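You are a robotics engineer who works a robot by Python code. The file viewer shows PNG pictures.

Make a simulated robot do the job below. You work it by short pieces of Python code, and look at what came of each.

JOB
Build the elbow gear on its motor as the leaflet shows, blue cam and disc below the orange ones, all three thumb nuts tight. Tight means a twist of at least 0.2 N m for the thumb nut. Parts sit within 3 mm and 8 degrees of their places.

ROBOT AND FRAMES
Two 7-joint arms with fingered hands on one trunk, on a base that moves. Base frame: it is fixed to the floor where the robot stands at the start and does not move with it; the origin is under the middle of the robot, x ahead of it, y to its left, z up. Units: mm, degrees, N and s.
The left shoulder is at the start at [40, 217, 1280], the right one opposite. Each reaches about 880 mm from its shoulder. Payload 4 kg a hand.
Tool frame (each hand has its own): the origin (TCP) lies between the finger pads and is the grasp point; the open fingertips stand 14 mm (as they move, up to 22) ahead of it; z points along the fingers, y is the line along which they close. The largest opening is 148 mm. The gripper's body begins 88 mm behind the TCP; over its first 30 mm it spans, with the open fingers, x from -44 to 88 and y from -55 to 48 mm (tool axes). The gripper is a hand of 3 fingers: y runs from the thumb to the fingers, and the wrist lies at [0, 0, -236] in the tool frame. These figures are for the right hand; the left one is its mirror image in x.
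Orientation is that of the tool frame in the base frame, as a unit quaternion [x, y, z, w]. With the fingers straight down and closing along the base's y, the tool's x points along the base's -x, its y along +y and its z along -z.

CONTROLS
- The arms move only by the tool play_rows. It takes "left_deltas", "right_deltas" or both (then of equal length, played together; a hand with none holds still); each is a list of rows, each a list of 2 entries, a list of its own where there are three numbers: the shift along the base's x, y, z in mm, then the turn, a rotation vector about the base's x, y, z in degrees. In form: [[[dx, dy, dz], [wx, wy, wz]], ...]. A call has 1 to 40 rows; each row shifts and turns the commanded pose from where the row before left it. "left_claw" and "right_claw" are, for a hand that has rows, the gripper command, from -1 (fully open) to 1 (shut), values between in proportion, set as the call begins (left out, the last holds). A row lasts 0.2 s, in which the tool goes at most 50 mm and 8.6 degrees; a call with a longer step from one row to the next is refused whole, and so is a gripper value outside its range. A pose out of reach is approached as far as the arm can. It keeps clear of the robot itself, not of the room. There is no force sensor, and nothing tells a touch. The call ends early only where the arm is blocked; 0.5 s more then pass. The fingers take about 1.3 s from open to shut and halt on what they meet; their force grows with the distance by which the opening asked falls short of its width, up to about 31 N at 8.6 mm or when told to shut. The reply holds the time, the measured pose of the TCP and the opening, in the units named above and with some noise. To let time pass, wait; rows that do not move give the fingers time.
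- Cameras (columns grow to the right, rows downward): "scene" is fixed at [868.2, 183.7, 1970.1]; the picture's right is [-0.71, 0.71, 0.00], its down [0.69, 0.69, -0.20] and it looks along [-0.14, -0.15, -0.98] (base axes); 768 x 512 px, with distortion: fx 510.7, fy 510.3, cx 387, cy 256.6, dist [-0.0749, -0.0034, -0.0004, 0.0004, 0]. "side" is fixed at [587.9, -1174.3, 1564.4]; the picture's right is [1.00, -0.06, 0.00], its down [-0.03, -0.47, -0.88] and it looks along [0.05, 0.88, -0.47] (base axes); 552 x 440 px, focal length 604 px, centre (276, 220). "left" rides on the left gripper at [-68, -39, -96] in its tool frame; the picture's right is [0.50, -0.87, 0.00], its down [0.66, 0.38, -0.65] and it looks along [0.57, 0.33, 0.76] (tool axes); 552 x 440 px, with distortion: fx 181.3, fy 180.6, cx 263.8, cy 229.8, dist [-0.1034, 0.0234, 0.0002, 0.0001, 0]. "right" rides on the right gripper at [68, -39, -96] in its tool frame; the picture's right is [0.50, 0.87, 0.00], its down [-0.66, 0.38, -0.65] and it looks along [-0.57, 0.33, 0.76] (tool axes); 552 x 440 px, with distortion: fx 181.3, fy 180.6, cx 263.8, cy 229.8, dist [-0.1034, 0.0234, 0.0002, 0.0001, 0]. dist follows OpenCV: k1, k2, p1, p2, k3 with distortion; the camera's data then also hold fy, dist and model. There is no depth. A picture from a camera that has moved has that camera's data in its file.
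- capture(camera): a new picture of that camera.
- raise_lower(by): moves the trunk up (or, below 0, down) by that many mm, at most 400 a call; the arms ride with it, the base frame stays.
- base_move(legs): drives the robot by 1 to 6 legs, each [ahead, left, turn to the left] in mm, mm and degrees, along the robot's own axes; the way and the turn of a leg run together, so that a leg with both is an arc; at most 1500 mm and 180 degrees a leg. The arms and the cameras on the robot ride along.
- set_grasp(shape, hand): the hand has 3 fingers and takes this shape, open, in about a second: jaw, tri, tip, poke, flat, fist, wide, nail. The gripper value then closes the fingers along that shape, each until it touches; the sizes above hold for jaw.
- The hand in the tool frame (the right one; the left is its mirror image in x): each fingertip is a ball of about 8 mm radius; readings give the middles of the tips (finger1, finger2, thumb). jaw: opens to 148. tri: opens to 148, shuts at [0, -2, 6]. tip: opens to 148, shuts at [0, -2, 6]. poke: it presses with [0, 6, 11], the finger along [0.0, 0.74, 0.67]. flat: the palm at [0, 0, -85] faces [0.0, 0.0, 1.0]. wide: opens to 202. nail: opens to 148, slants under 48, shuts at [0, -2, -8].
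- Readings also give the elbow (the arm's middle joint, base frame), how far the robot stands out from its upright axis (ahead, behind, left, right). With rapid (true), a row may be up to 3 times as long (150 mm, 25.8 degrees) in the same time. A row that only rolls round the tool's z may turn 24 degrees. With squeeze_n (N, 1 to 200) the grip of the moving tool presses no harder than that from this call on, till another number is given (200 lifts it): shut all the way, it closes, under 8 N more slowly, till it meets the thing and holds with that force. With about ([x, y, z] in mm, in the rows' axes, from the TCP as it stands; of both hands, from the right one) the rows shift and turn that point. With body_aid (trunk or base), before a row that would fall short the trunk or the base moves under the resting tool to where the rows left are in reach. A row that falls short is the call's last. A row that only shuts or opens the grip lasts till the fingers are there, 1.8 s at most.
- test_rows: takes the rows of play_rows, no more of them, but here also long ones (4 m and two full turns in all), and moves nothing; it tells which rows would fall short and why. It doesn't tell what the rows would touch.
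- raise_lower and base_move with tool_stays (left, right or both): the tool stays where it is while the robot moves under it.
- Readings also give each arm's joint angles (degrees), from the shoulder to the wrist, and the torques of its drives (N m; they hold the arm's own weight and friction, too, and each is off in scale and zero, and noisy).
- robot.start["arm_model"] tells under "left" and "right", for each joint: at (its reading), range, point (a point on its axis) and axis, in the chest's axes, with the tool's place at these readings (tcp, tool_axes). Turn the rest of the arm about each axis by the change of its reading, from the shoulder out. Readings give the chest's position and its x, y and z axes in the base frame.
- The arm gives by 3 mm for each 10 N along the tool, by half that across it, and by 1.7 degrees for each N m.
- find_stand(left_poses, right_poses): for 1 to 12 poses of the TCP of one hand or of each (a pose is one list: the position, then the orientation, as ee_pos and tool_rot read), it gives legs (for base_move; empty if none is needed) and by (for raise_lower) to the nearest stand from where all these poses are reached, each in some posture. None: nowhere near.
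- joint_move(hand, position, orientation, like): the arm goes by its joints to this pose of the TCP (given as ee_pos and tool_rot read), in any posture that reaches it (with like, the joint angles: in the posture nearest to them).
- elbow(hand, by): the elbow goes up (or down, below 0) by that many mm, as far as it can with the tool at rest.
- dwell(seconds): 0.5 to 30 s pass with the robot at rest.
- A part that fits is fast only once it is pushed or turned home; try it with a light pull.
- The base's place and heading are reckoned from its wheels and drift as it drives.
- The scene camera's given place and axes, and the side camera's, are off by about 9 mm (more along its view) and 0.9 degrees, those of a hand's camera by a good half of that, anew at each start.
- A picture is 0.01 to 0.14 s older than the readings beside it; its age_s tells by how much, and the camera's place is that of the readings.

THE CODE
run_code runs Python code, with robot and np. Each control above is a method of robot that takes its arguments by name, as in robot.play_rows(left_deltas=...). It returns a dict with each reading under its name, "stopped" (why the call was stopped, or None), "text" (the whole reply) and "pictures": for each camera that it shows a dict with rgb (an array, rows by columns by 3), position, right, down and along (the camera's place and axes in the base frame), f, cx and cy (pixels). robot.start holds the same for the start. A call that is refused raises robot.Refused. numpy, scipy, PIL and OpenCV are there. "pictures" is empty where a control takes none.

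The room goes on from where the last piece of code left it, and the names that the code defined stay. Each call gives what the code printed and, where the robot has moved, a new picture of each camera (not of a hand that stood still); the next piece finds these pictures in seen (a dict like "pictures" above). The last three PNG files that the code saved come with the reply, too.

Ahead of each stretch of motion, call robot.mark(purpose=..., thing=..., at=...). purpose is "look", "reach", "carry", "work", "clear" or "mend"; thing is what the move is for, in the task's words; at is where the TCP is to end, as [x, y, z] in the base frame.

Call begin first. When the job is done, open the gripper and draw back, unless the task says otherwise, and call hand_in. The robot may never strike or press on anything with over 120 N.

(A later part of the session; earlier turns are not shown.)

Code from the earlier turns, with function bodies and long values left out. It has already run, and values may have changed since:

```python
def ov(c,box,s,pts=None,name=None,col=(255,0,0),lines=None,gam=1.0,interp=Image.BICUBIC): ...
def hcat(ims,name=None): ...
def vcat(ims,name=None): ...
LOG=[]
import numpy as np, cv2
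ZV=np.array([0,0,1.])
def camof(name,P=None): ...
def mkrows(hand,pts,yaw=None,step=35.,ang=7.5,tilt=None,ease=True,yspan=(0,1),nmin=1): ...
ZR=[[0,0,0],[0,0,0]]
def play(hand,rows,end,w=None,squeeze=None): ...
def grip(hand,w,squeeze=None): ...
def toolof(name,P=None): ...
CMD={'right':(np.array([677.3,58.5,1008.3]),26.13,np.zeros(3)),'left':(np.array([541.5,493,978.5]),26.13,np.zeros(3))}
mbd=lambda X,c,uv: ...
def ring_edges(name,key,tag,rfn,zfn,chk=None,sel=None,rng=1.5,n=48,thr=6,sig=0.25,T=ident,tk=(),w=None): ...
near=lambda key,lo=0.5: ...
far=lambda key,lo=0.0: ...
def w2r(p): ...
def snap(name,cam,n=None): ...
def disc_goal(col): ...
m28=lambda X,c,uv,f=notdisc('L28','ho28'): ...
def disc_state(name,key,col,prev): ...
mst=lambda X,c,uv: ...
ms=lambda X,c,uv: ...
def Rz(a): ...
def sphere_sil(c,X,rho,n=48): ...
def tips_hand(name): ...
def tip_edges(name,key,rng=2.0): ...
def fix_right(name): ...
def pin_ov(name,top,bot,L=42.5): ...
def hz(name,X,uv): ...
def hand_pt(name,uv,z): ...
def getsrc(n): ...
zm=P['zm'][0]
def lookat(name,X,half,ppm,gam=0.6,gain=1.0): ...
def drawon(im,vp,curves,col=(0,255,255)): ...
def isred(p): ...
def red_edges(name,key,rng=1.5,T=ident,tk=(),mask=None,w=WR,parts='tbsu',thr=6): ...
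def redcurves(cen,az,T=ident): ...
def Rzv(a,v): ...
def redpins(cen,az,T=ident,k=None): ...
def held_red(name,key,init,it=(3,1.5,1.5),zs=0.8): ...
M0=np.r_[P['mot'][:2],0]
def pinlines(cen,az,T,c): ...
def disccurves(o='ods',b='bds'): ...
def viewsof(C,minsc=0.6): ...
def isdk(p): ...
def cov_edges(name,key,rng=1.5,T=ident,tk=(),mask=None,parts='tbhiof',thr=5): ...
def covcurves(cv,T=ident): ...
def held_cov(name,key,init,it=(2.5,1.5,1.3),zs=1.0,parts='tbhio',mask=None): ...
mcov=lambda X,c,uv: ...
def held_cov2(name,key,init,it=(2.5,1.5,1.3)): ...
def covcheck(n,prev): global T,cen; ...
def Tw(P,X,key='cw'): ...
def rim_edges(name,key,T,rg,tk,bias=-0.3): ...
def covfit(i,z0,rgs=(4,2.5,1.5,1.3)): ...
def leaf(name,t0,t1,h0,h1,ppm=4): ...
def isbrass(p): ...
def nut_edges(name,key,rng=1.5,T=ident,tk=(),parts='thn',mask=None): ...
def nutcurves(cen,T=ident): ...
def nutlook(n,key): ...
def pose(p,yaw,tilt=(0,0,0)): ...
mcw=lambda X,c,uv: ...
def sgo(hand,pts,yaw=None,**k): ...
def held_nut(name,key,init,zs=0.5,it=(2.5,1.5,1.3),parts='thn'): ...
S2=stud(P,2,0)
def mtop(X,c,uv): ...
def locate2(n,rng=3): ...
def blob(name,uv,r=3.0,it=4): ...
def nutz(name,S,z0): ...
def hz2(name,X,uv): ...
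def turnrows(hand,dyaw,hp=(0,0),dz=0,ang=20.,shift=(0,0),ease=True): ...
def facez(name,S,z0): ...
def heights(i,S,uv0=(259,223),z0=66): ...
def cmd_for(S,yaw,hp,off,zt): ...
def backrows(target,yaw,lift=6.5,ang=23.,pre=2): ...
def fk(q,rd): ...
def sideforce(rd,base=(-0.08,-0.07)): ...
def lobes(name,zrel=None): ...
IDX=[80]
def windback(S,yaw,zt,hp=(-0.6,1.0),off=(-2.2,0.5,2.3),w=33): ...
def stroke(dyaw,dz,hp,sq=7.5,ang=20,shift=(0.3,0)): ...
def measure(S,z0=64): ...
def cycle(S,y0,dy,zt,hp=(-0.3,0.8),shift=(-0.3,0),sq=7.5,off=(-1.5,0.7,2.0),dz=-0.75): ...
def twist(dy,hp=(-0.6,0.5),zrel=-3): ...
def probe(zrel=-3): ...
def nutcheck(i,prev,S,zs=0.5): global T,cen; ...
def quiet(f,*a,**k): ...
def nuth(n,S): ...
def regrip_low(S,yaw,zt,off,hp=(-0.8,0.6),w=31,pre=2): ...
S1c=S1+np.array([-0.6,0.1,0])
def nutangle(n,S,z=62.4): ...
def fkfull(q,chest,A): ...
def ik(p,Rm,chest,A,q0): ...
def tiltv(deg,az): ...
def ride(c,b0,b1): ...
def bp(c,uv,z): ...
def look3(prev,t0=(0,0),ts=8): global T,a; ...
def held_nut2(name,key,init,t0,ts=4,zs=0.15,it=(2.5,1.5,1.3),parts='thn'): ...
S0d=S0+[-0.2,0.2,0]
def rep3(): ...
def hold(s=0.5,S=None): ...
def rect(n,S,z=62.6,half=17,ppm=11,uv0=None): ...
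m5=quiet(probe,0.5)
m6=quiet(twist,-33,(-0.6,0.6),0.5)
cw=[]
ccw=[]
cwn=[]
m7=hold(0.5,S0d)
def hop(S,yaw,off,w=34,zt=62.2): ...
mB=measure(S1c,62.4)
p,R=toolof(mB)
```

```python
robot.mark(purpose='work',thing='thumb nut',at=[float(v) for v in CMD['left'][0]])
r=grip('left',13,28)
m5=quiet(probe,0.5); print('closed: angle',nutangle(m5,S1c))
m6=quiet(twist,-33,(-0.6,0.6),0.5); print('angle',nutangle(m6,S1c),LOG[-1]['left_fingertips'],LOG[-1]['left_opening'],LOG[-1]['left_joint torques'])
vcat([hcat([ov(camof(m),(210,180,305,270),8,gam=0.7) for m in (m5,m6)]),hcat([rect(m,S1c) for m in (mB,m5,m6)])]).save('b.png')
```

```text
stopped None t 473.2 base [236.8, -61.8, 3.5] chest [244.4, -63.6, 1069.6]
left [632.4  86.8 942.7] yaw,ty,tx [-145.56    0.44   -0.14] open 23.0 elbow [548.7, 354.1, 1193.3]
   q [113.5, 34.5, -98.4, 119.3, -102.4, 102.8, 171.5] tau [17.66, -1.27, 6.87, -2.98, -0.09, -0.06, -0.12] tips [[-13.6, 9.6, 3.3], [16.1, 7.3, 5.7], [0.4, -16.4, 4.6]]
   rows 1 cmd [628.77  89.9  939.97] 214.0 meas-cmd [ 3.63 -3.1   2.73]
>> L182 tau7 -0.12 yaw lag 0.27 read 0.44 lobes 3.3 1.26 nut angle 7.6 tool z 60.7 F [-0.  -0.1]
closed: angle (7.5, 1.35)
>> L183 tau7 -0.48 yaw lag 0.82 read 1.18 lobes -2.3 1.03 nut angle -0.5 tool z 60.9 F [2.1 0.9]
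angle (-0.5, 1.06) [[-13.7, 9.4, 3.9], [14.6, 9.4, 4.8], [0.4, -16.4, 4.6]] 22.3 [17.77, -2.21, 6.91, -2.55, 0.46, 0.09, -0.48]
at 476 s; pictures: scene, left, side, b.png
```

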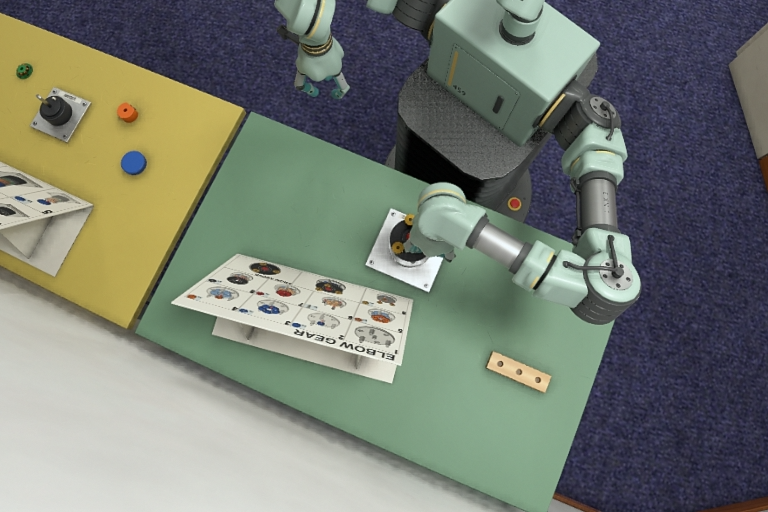

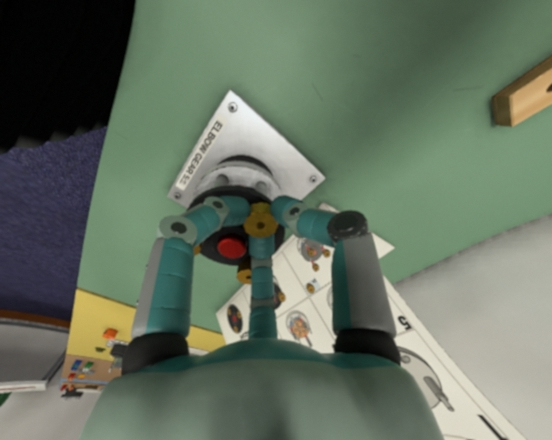

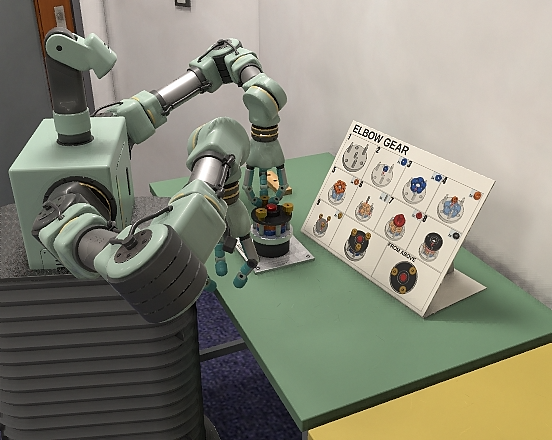

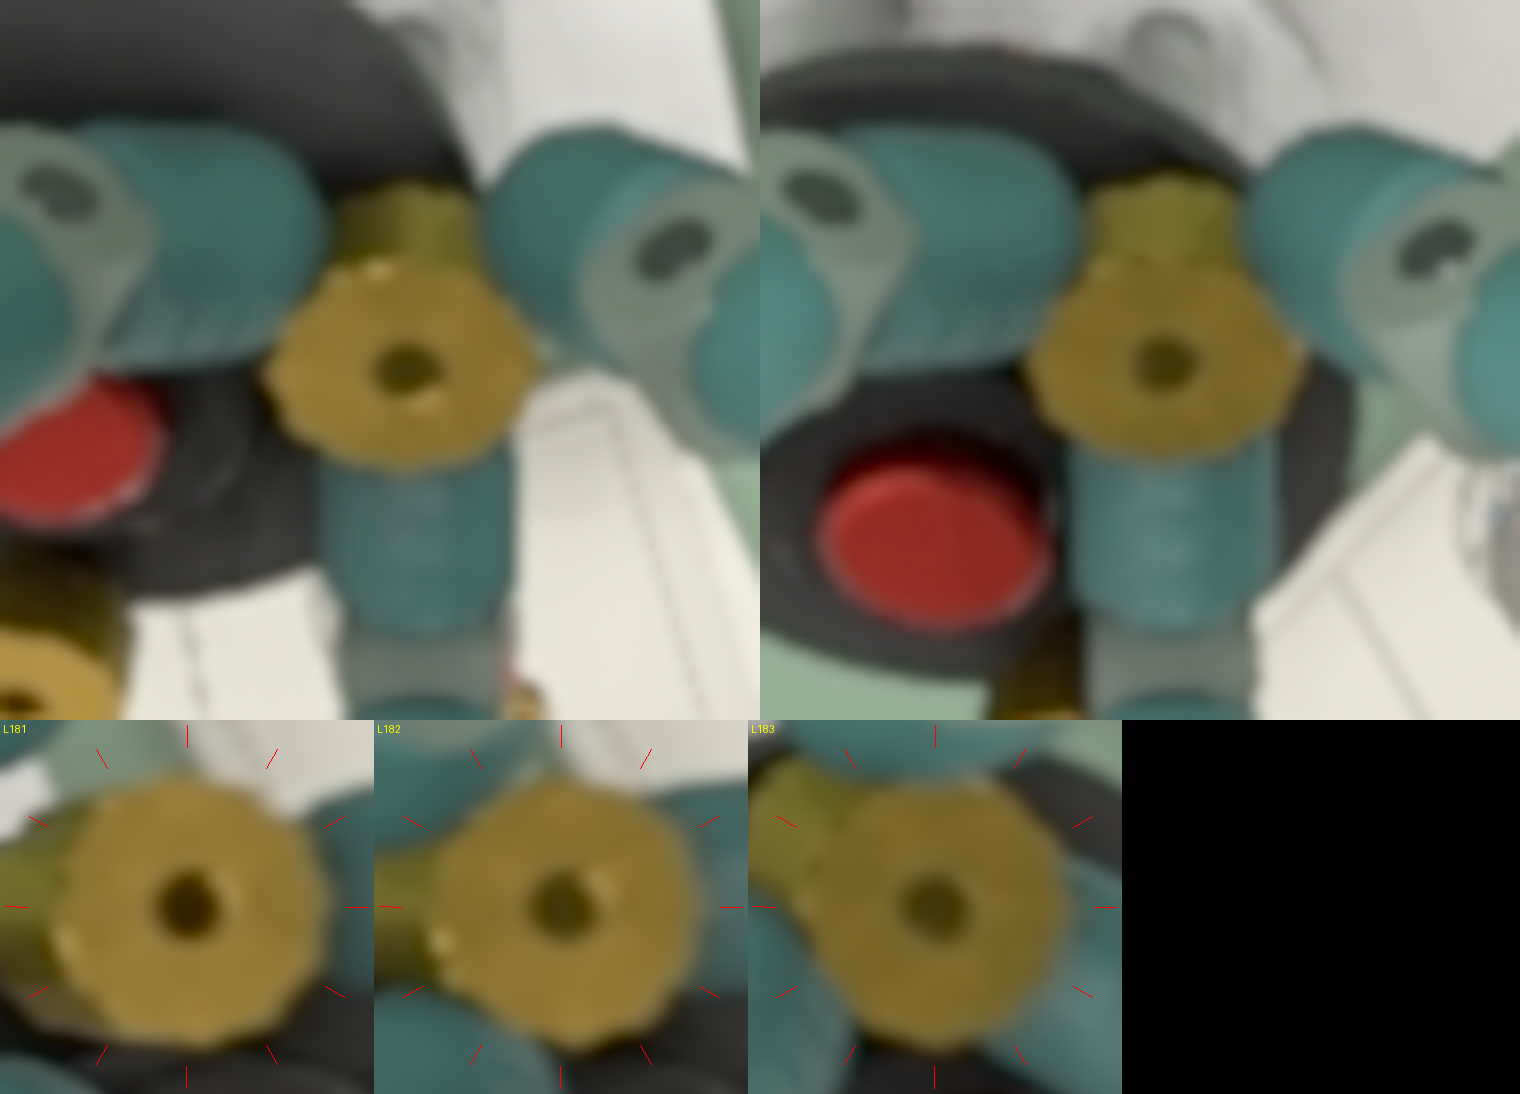

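```python
r=hop(S2+[0.2,0.2,0],-25,(4.3,-2.3,4.0),zt=62.0)
mA=measure(S2,62.4); p,R=toolof(mA)
print('tool',(p-S2-zm*ZV).round(2),'nut in hand',Rzv(25,(S2-p)[:2]).round(2),'angles A,B,3',nutangle(mA,S2),nutangle(mA,S1c),nutangle(mA,S0d))
vcat([hcat([ov(camof(mA),(140,150,320,330),5,gam=0.7),lookat('D'+mA[1:],np.r_[M0[:2],zm+52],75,6,0.6)[0]]),hcat([rect(mA,S) for S in (S2,S1c,S0d)])]).save('b.png')
```

```text
stopped None t 481.1 base [236.8, -61.8, 3.5] chest [243.5, -63.4, 1070.4]
left [623.7  19.6 944. ] yaw,ty,tx [-24.6   -0.25   0.06] open 34.7 elbow [568.0, 291.4, 1229.1]
   q [117.8, 23.5, -102.4, 117.7, -96.0, 93.4, -56.8] tau [17.46, 0.35, 5.97, -3.16, -0.1, -0.05, -0.13] tips [[-22.2, 13.0, 6.1], [21.6, 12.4, 5.1], [0.1, -25.5, 6.0]]
   rows 20 cmd [620.45  23.66 939.57] -25.0 meas-cmd [ 3.25 -4.06  4.43]
L184 tool from camera [623.7   19.19 944.91] [-24.81  -0.31   0.23] (reckoned)-cmd [ 4.32 -1.82  5.34]
L184 tool [624.47  18.46 944.18] [-24.84  -0.33   0.18] -cmd [ 5.09 -2.55  4.6 ] sd [0.15 0.11 0.1 ]
184 px [261.42 225.73] hand cam 62.86 [ 0.55 -0.01] side face 63.32 side hole (np.float64(62.02), array([-0.86,  0.01])) tool 62.6 cmd 58.0 read 62.43
tool [ 1.19 -1.03 62.6 ] nut in hand [-1.51  0.43  0.  ] angles A,B,3 (-9.8, 0.84) (-1.8, 1.04) (7.1, 0.33)
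at 481 s; pictures: scene, left, side, b.png
```

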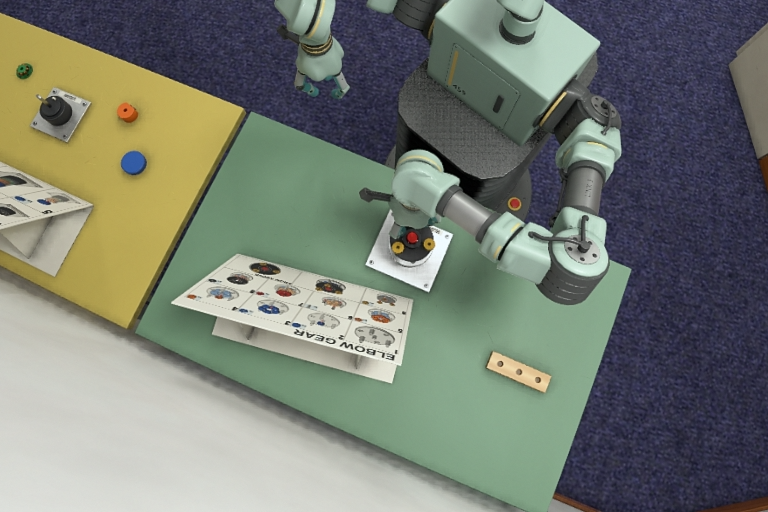

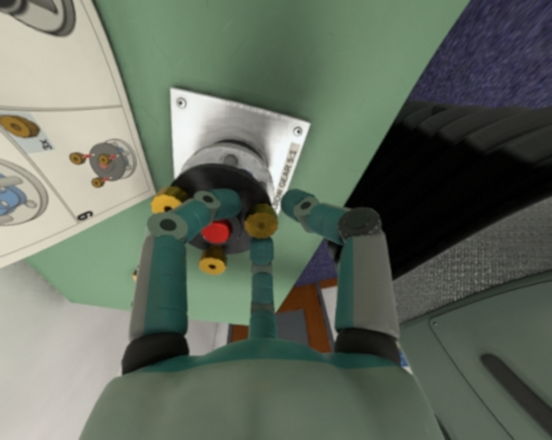

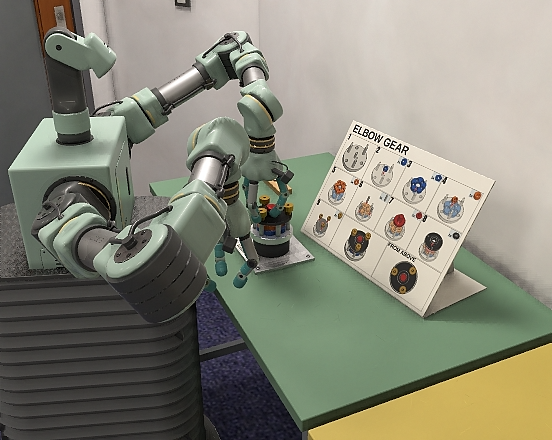

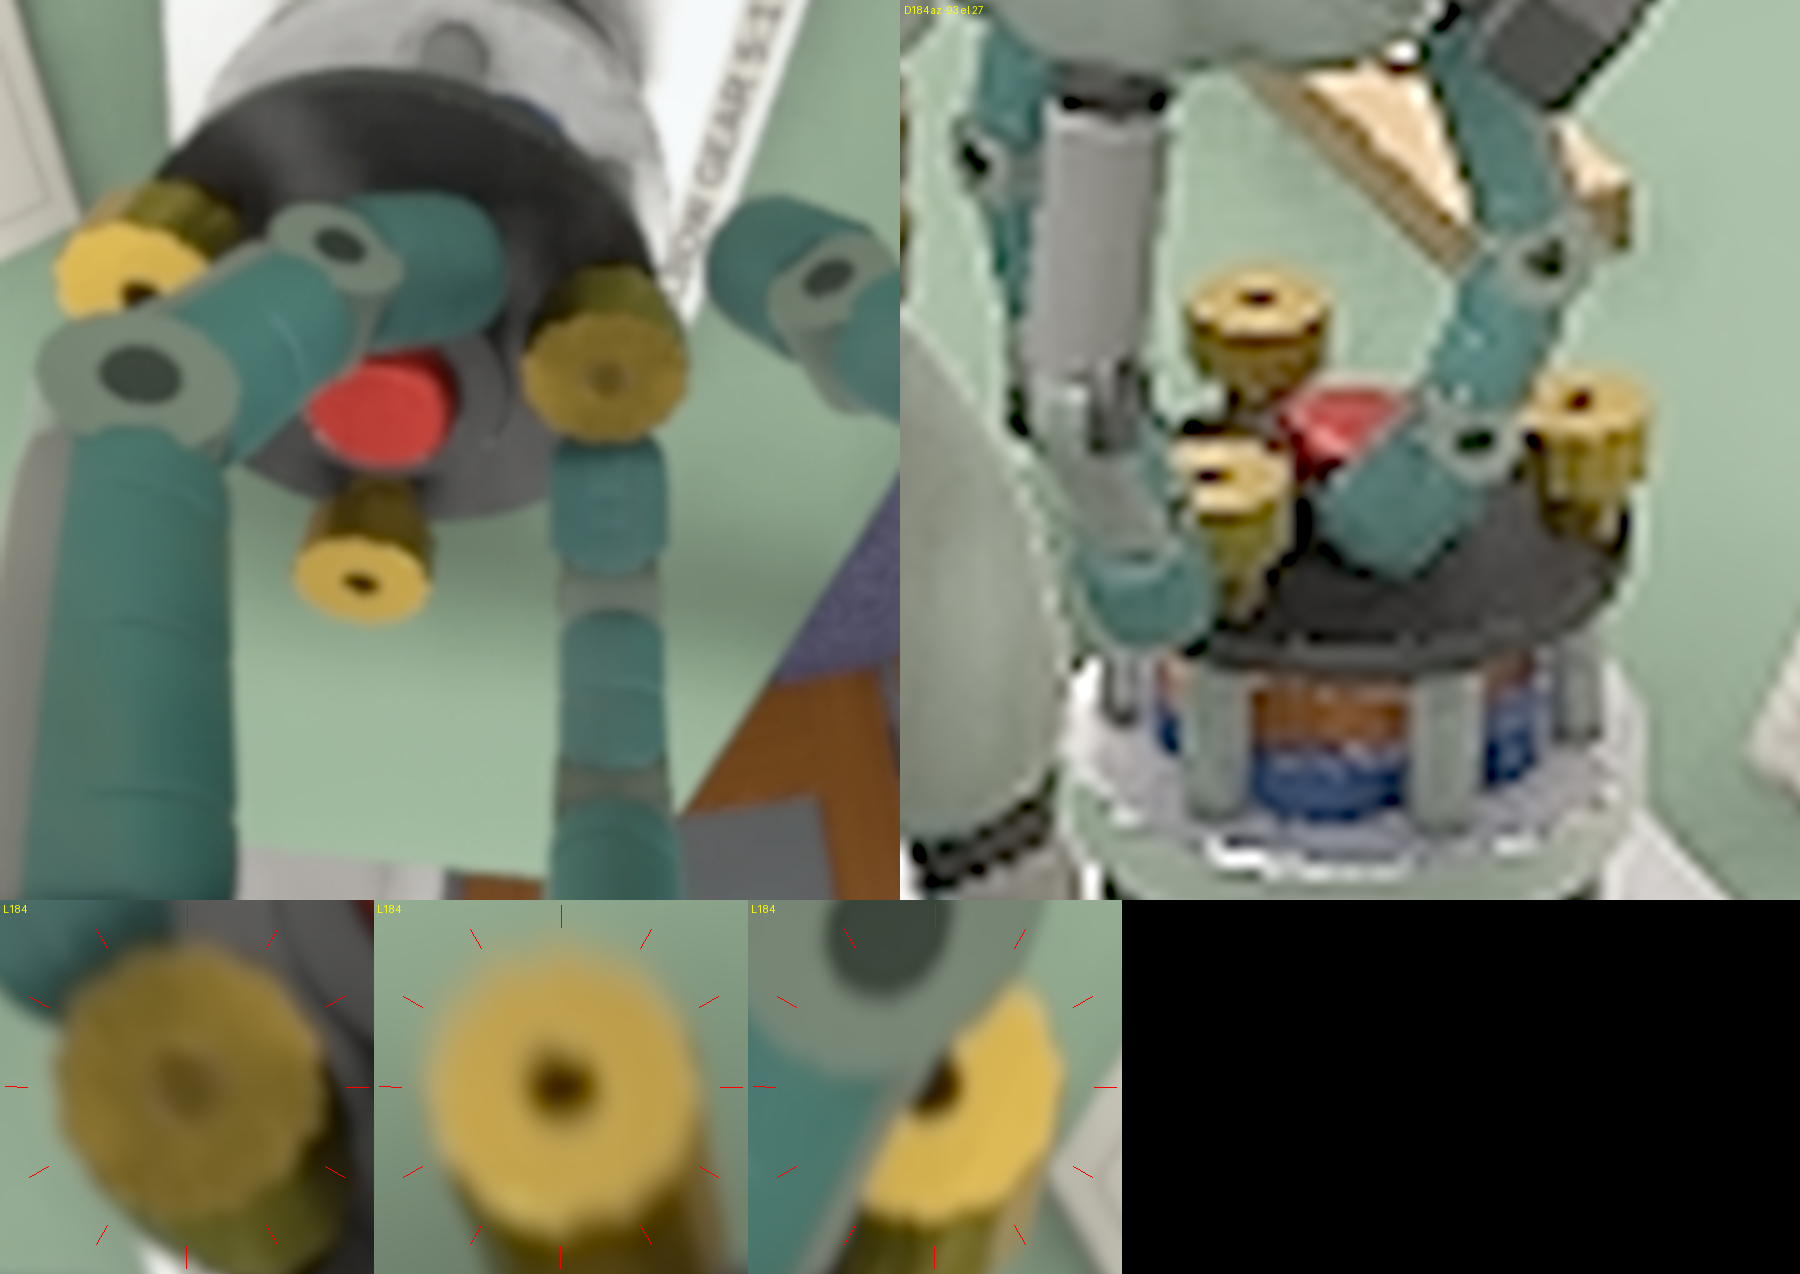

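```python
sh=[-0.4,0.3,-0.7]; tgt=CMD['left'][0]+sh
robot.mark(purpose='work',thing='thumb nut',at=[float(v) for v in tgt])
r=play('left',[[sh,[0,0,0]]]+[ZR]*3,(tgt,-25.,np.zeros(3)),w=13,squeeze=28)
m5=quiet(probe,0.5); print('closed: angle',nutangle(m5,S2))
m6=quiet(twist,-33,(-0.6,0.6),0.5); print('angle',nutangle(m6,S2),LOG[-1]['left_fingertips'],LOG[-1]['left_opening'],LOG[-1]['left_joint torques'],LOG[-1]['clock'])
vcat([hcat([ov(camof(m),(210,180,305,270),8,gam=0.7) for m in (m5,m6)]),hcat([rect(m,S2) for m in (mA,m5,m6)])]).save('b.png')
```

```text
stopped None t 482.7 base [236.8, -61.8, 3.5] chest [243.7, -63.3, 1070.4]
left [623.9  20.7 942.2] yaw,ty,tx [-24.6   -0.27   0.18] open 20.2 elbow [572.6, 295.3, 1225.7]
   q [117.6, 23.4, -102.4, 117.9, -96.2, 93.3, -56.5] tau [18.09, -0.4, 6.56, -3.13, 0.04, -0.06, -0.07] tips [[-14.0, 7.8, 5.3], [15.1, 10.4, 5.7], [-0.3, -16.4, 4.9]]
   rows 4 cmd [620.05  23.96 938.87] -25.0 meas-cmd [ 3.85 -3.26  3.33]
>> L185 tau7 -0.07 yaw lag 0.11 read 0.4 lobes -11.6 0.52 nut angle -6.5 tool z 61.1 F [0.5 0.2]
closed: angle (-6.5, 0.57)
>> L186 tau7 -0.32 yaw lag 0.51 read 0.87 lobes -13.9 2.53 nut angle -11.4 tool z 60.1 F [-2.8  2. ]
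angle (-11.3, 2.84) [[-11.5, 13.0, 5.0], [15.6, 2.3, 5.2], [-0.3, -16.4, 4.9]] 19.5 [18.95, -0.27, 7.07, -4.44, -0.71, -0.75, -0.32] 484.5
at 485 s; pictures: scene, left, side, b.png
```

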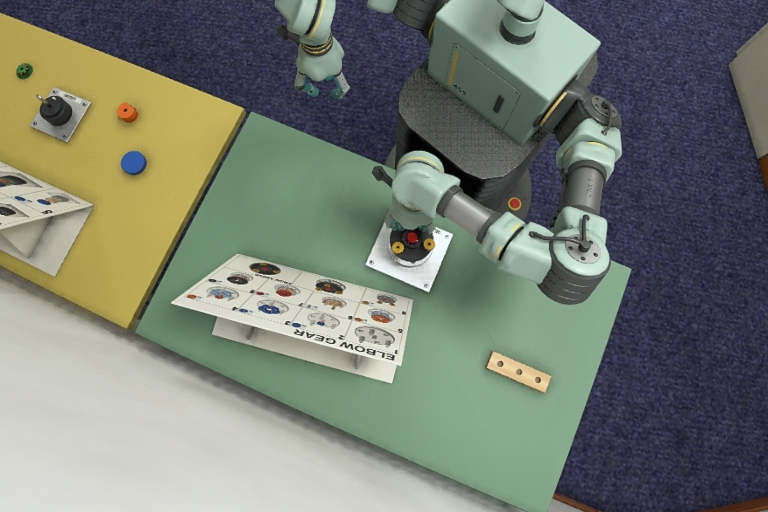

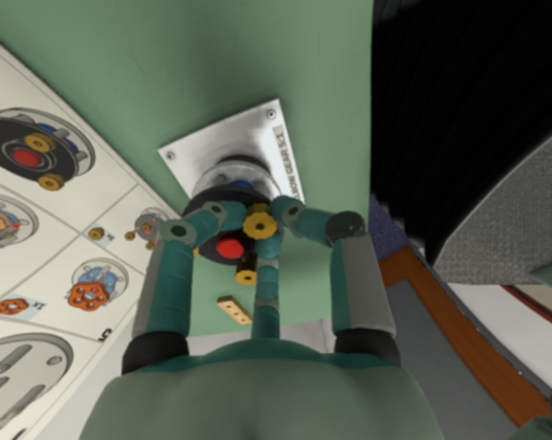

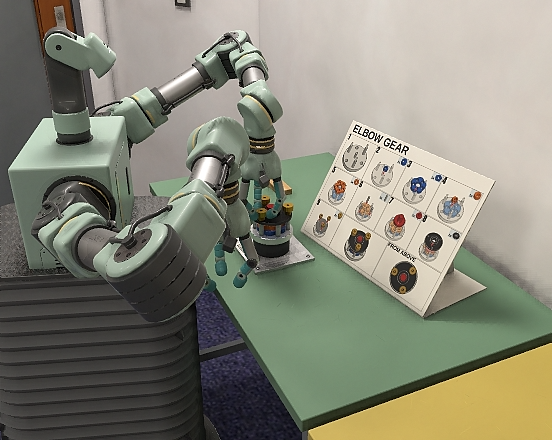

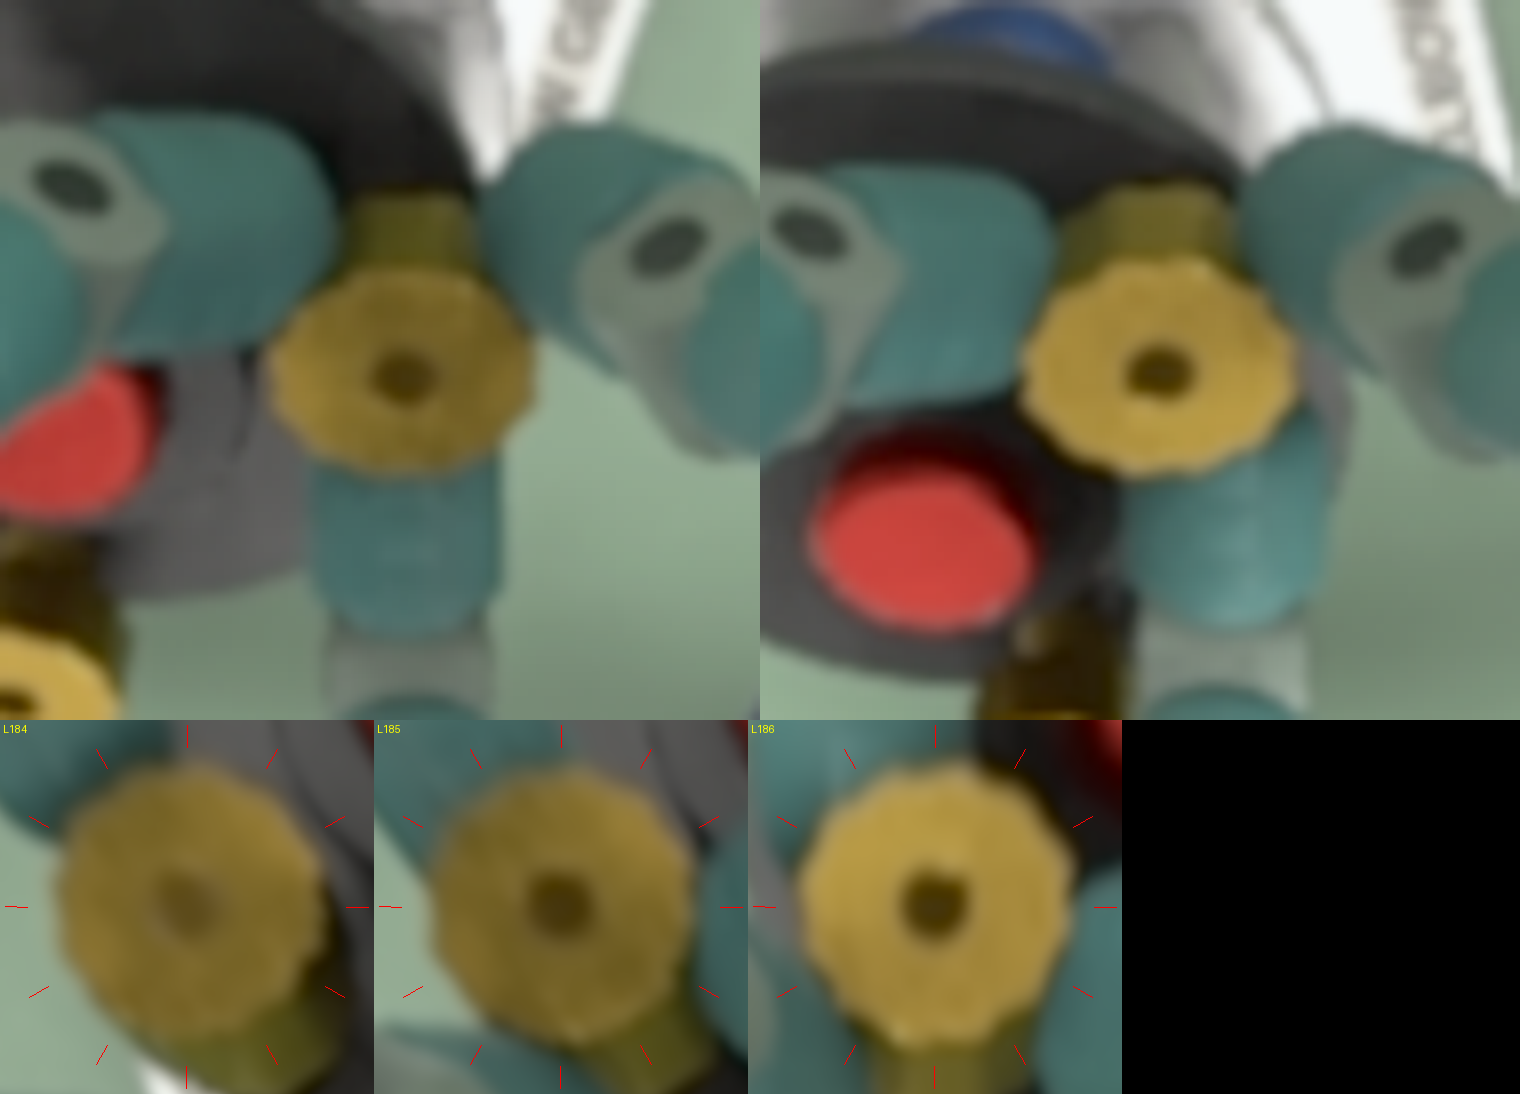

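```python
m7=hold(0.5,S2)
vcat([hcat([ov(camof(m),(210,180,305,270),8,gam=0.7) for m in (m6,m7)]),hcat([rect(m,S2) for m in (m6,m7)])]).save('b.png')
```

```text
>> L187 tau7 -0.34 yaw lag 0.61 read 0.77 lobes -14.2 2.25 nut angle -11.6 tool z 60.2 F [-3.7  3.1]
   angle (-11.6, 2.46) [[-11.4, 14.0, 5.3], [15.2, 3.8, 5.6], [-0.3, -16.4, 4.9]] 19.6 [18.66, -0.13, 7.31, -4.21, -0.89, -1.04, -0.34]
at 485 s; pictures: scene, side, b.png
```

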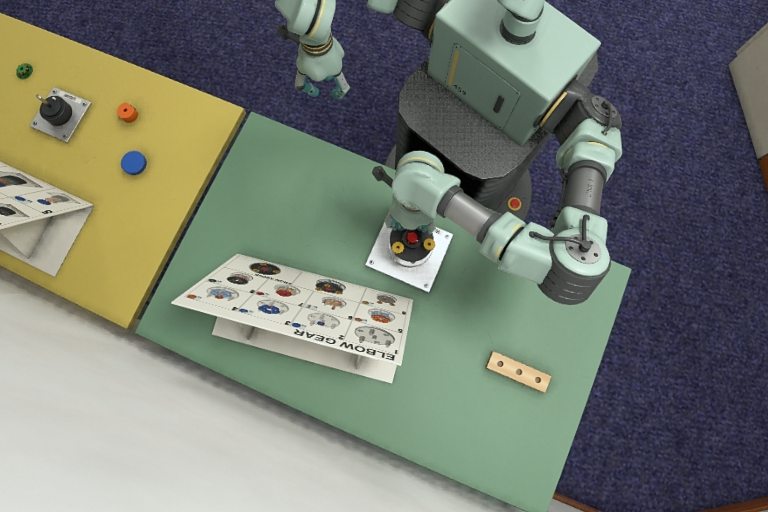

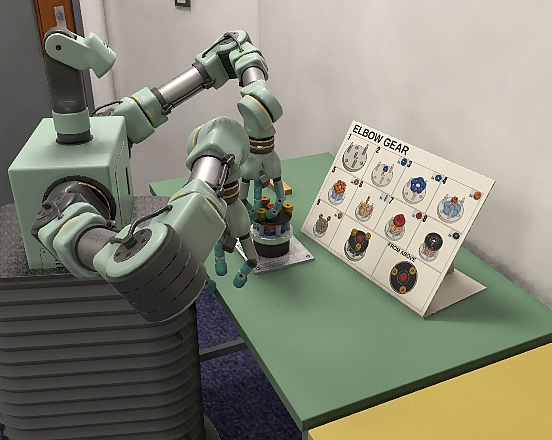

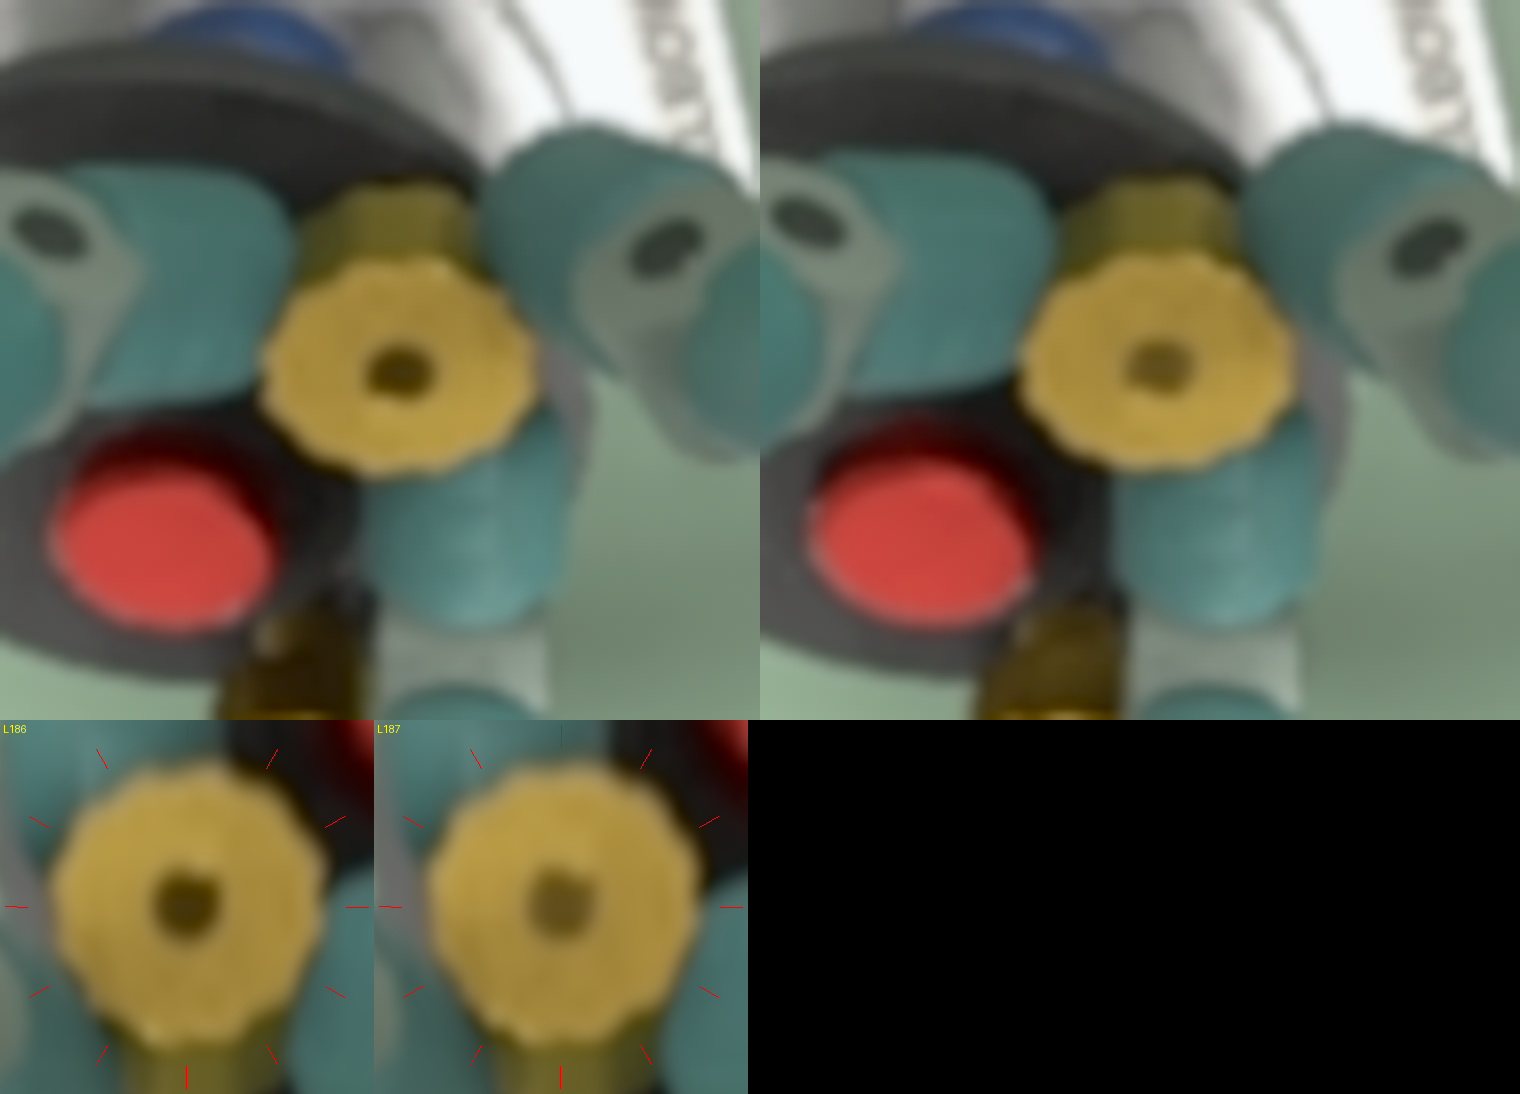

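```python
m8=hold(0.5,S2)
vcat([hcat([ov(camof(m),(210,180,305,270),8,gam=0.7) for m in (m7,m8)]),hcat([rect(m,S2) for m in (m7,m8)])]).save('b.png')
```

```text
>> L188 tau7 -0.23 yaw lag 0.45 read 0.61 lobes -14.9 1.06 nut angle -12.4 tool z 59.4 F [-19.3   7.6]
   angle (-12.7, 0.53) [[-11.5, -12.4, -4.0], [8.6, 9.3, 4.2], [0.9, -9.8, 2.2]] 17.3 [20.7, 0.22, 9.27, -10.0, -4.49, -3.55, -0.23]
at 486 s; pictures: scene, left, side, b.png
```

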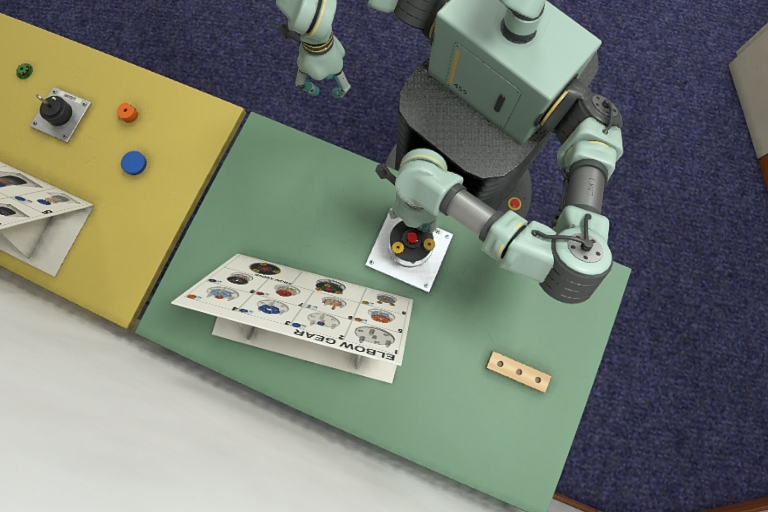

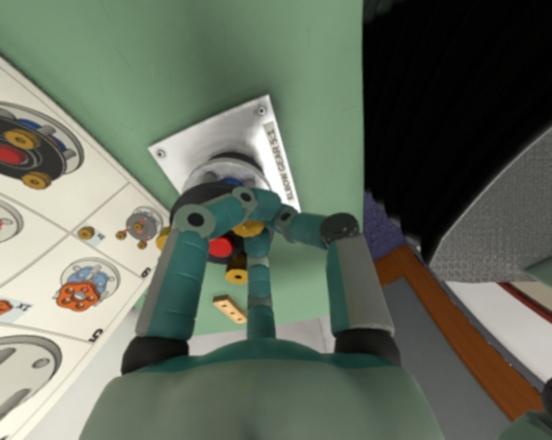

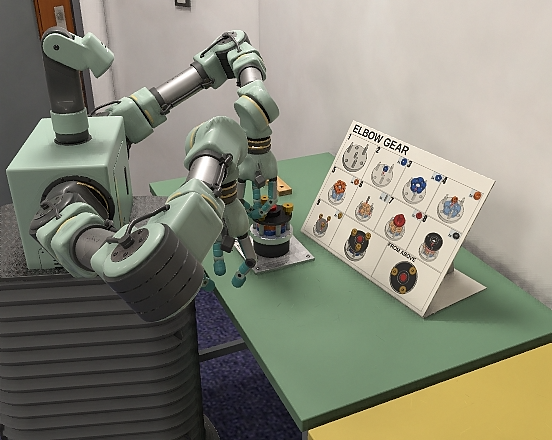

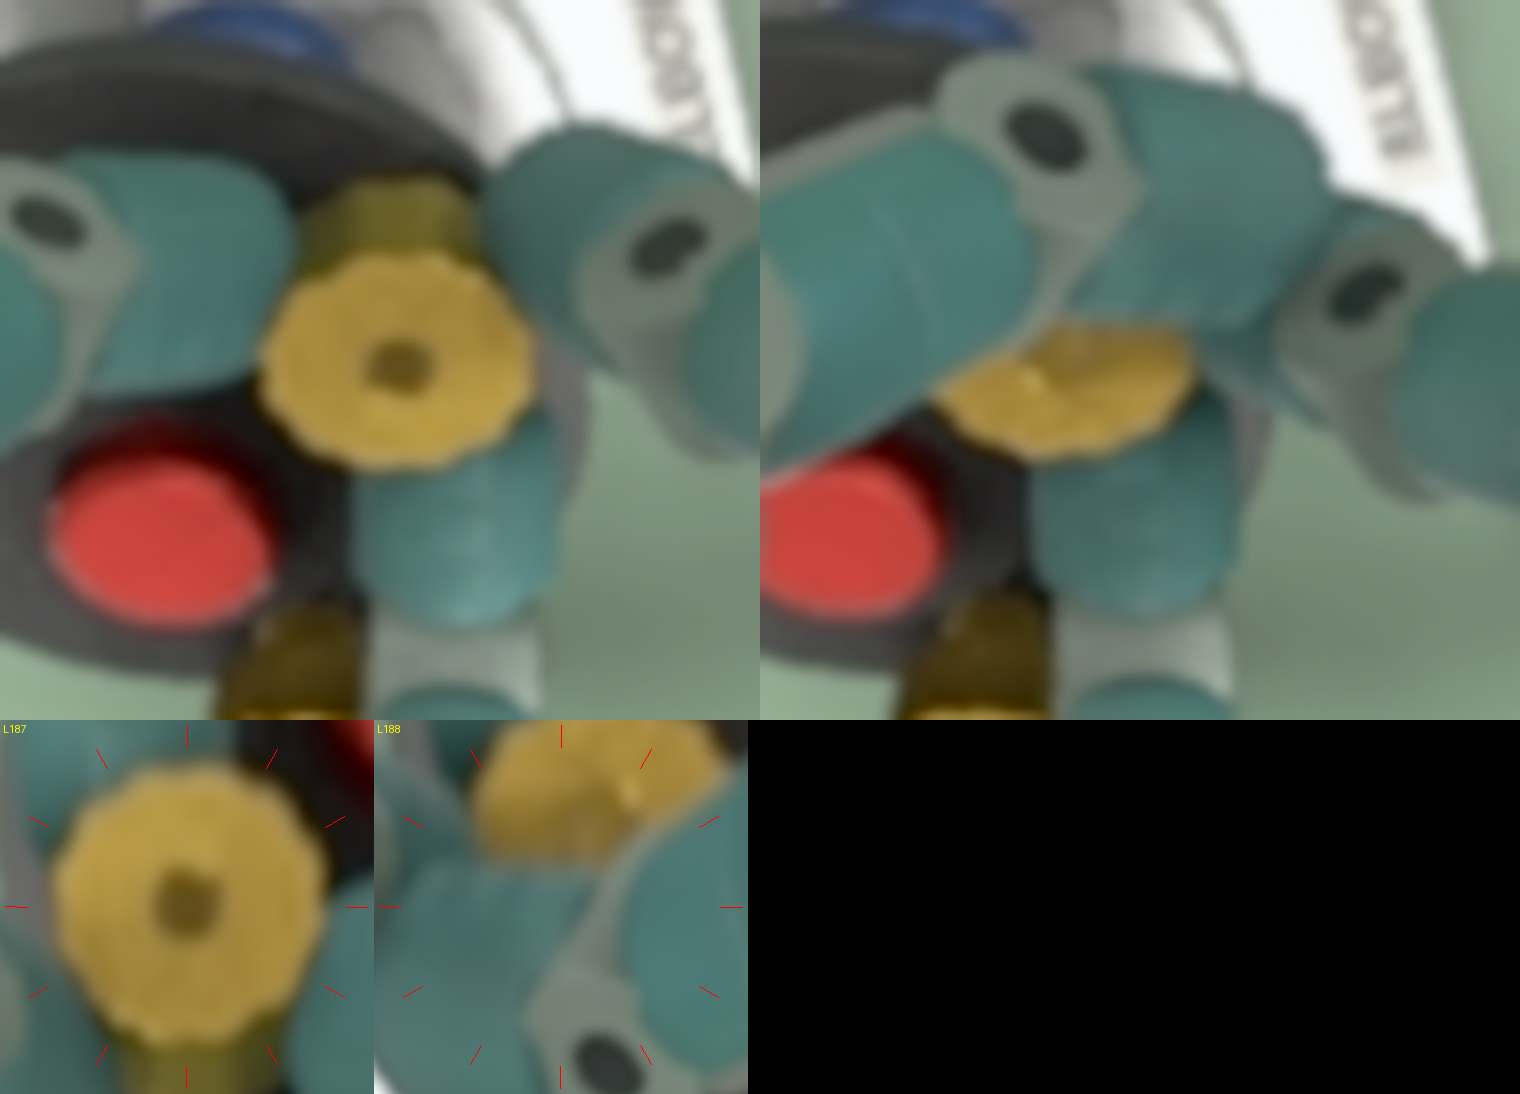

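```python
p0=CMD['left'][0].copy(); y0=CMD['left'][1]
tgt=np.array([600.,190.,1040.])
head=[[[0,0,1.5],[0,0,0]],[[0,0,3.5],[0,0,4]],[[0,0,7],[0,0,6]],[[0,0,12],[0,0,6]]]
sv=CMD['left']; CMD['left']=(p0+[0,0,24],y0+16,np.zeros(3))
rows,end=mkrows('left',[p0+[-2,12,60],(612,110,1025),tgt],0,ease=True)
CMD['left']=sv
rows=head+rows; t=robot.test_rows(left_deltas=rows)['text']; print(t); assert 'every row' in t
robot.mark(purpose='clear',thing='thumb nut',at=[float(v) for v in tgt])
r=play('left',rows,end,w=40)
IDX[0]+=1; i=IDX[0]; n='L%d'%i; snap(n,'left'); snap('D%d'%i,'side',32); snap('S%d'%i,'scene',24); snap('R%d'%i,'right',16)
C=np.r_[M0[:2],zm+30]
vcat([hcat([lookat(m,C,80,5,0.7)[0] for m in (n,'D%d'%i)]),hcat([lookat(m,C,80,5,0.7)[0] for m in ('S%d'%i,'R%d'%i)])]).save('b.png')
```

```text
every row is in reach
left fingertips at the last pose, as now bent (base frame): [[614.0, 173.0, 1047.0], [594.0, 196.0, 1039.0], [603.0, 177.0, 1041.0]]
stopped None t 489.1 base [236.8, -61.8, 3.5] chest [244.1, -62.4, 1071.0]
left [ 602.4  187.6 1043.3] yaw,ty,tx [ 0.23 -0.46  0.23] open 41.0 elbow [442.0, 420.3, 1253.2]
   q [135.7, 48.0, -108.3, 117.6, -93.2, 111.8, -64.6] tau [13.49, -4.24, 5.74, -3.83, -0.04, -0.12, -0.03] tips [[-24.8, 14.2, 6.3], [25.5, 13.7, 6.2], [0.1, -28.7, 5.9]]
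   rows 12 cmd [ 600.  190. 1040.] 0 meas-cmd [ 2.4 -2.4  3.3]
L189 tool from camera [ 603.32  184.44 1044.43] [-0.09 -0.43  0.2 ] (reckoned)-cmd [ 3.6  -3.01  4.43]
R189 tool from camera [ 544.67 -311.14  989.45] [69.18  0.36  0.05] (reckoned)-cmd [ 1.16 -4.74 -1.85]
at 489 s; pictures: scene, left, side, b.png
```

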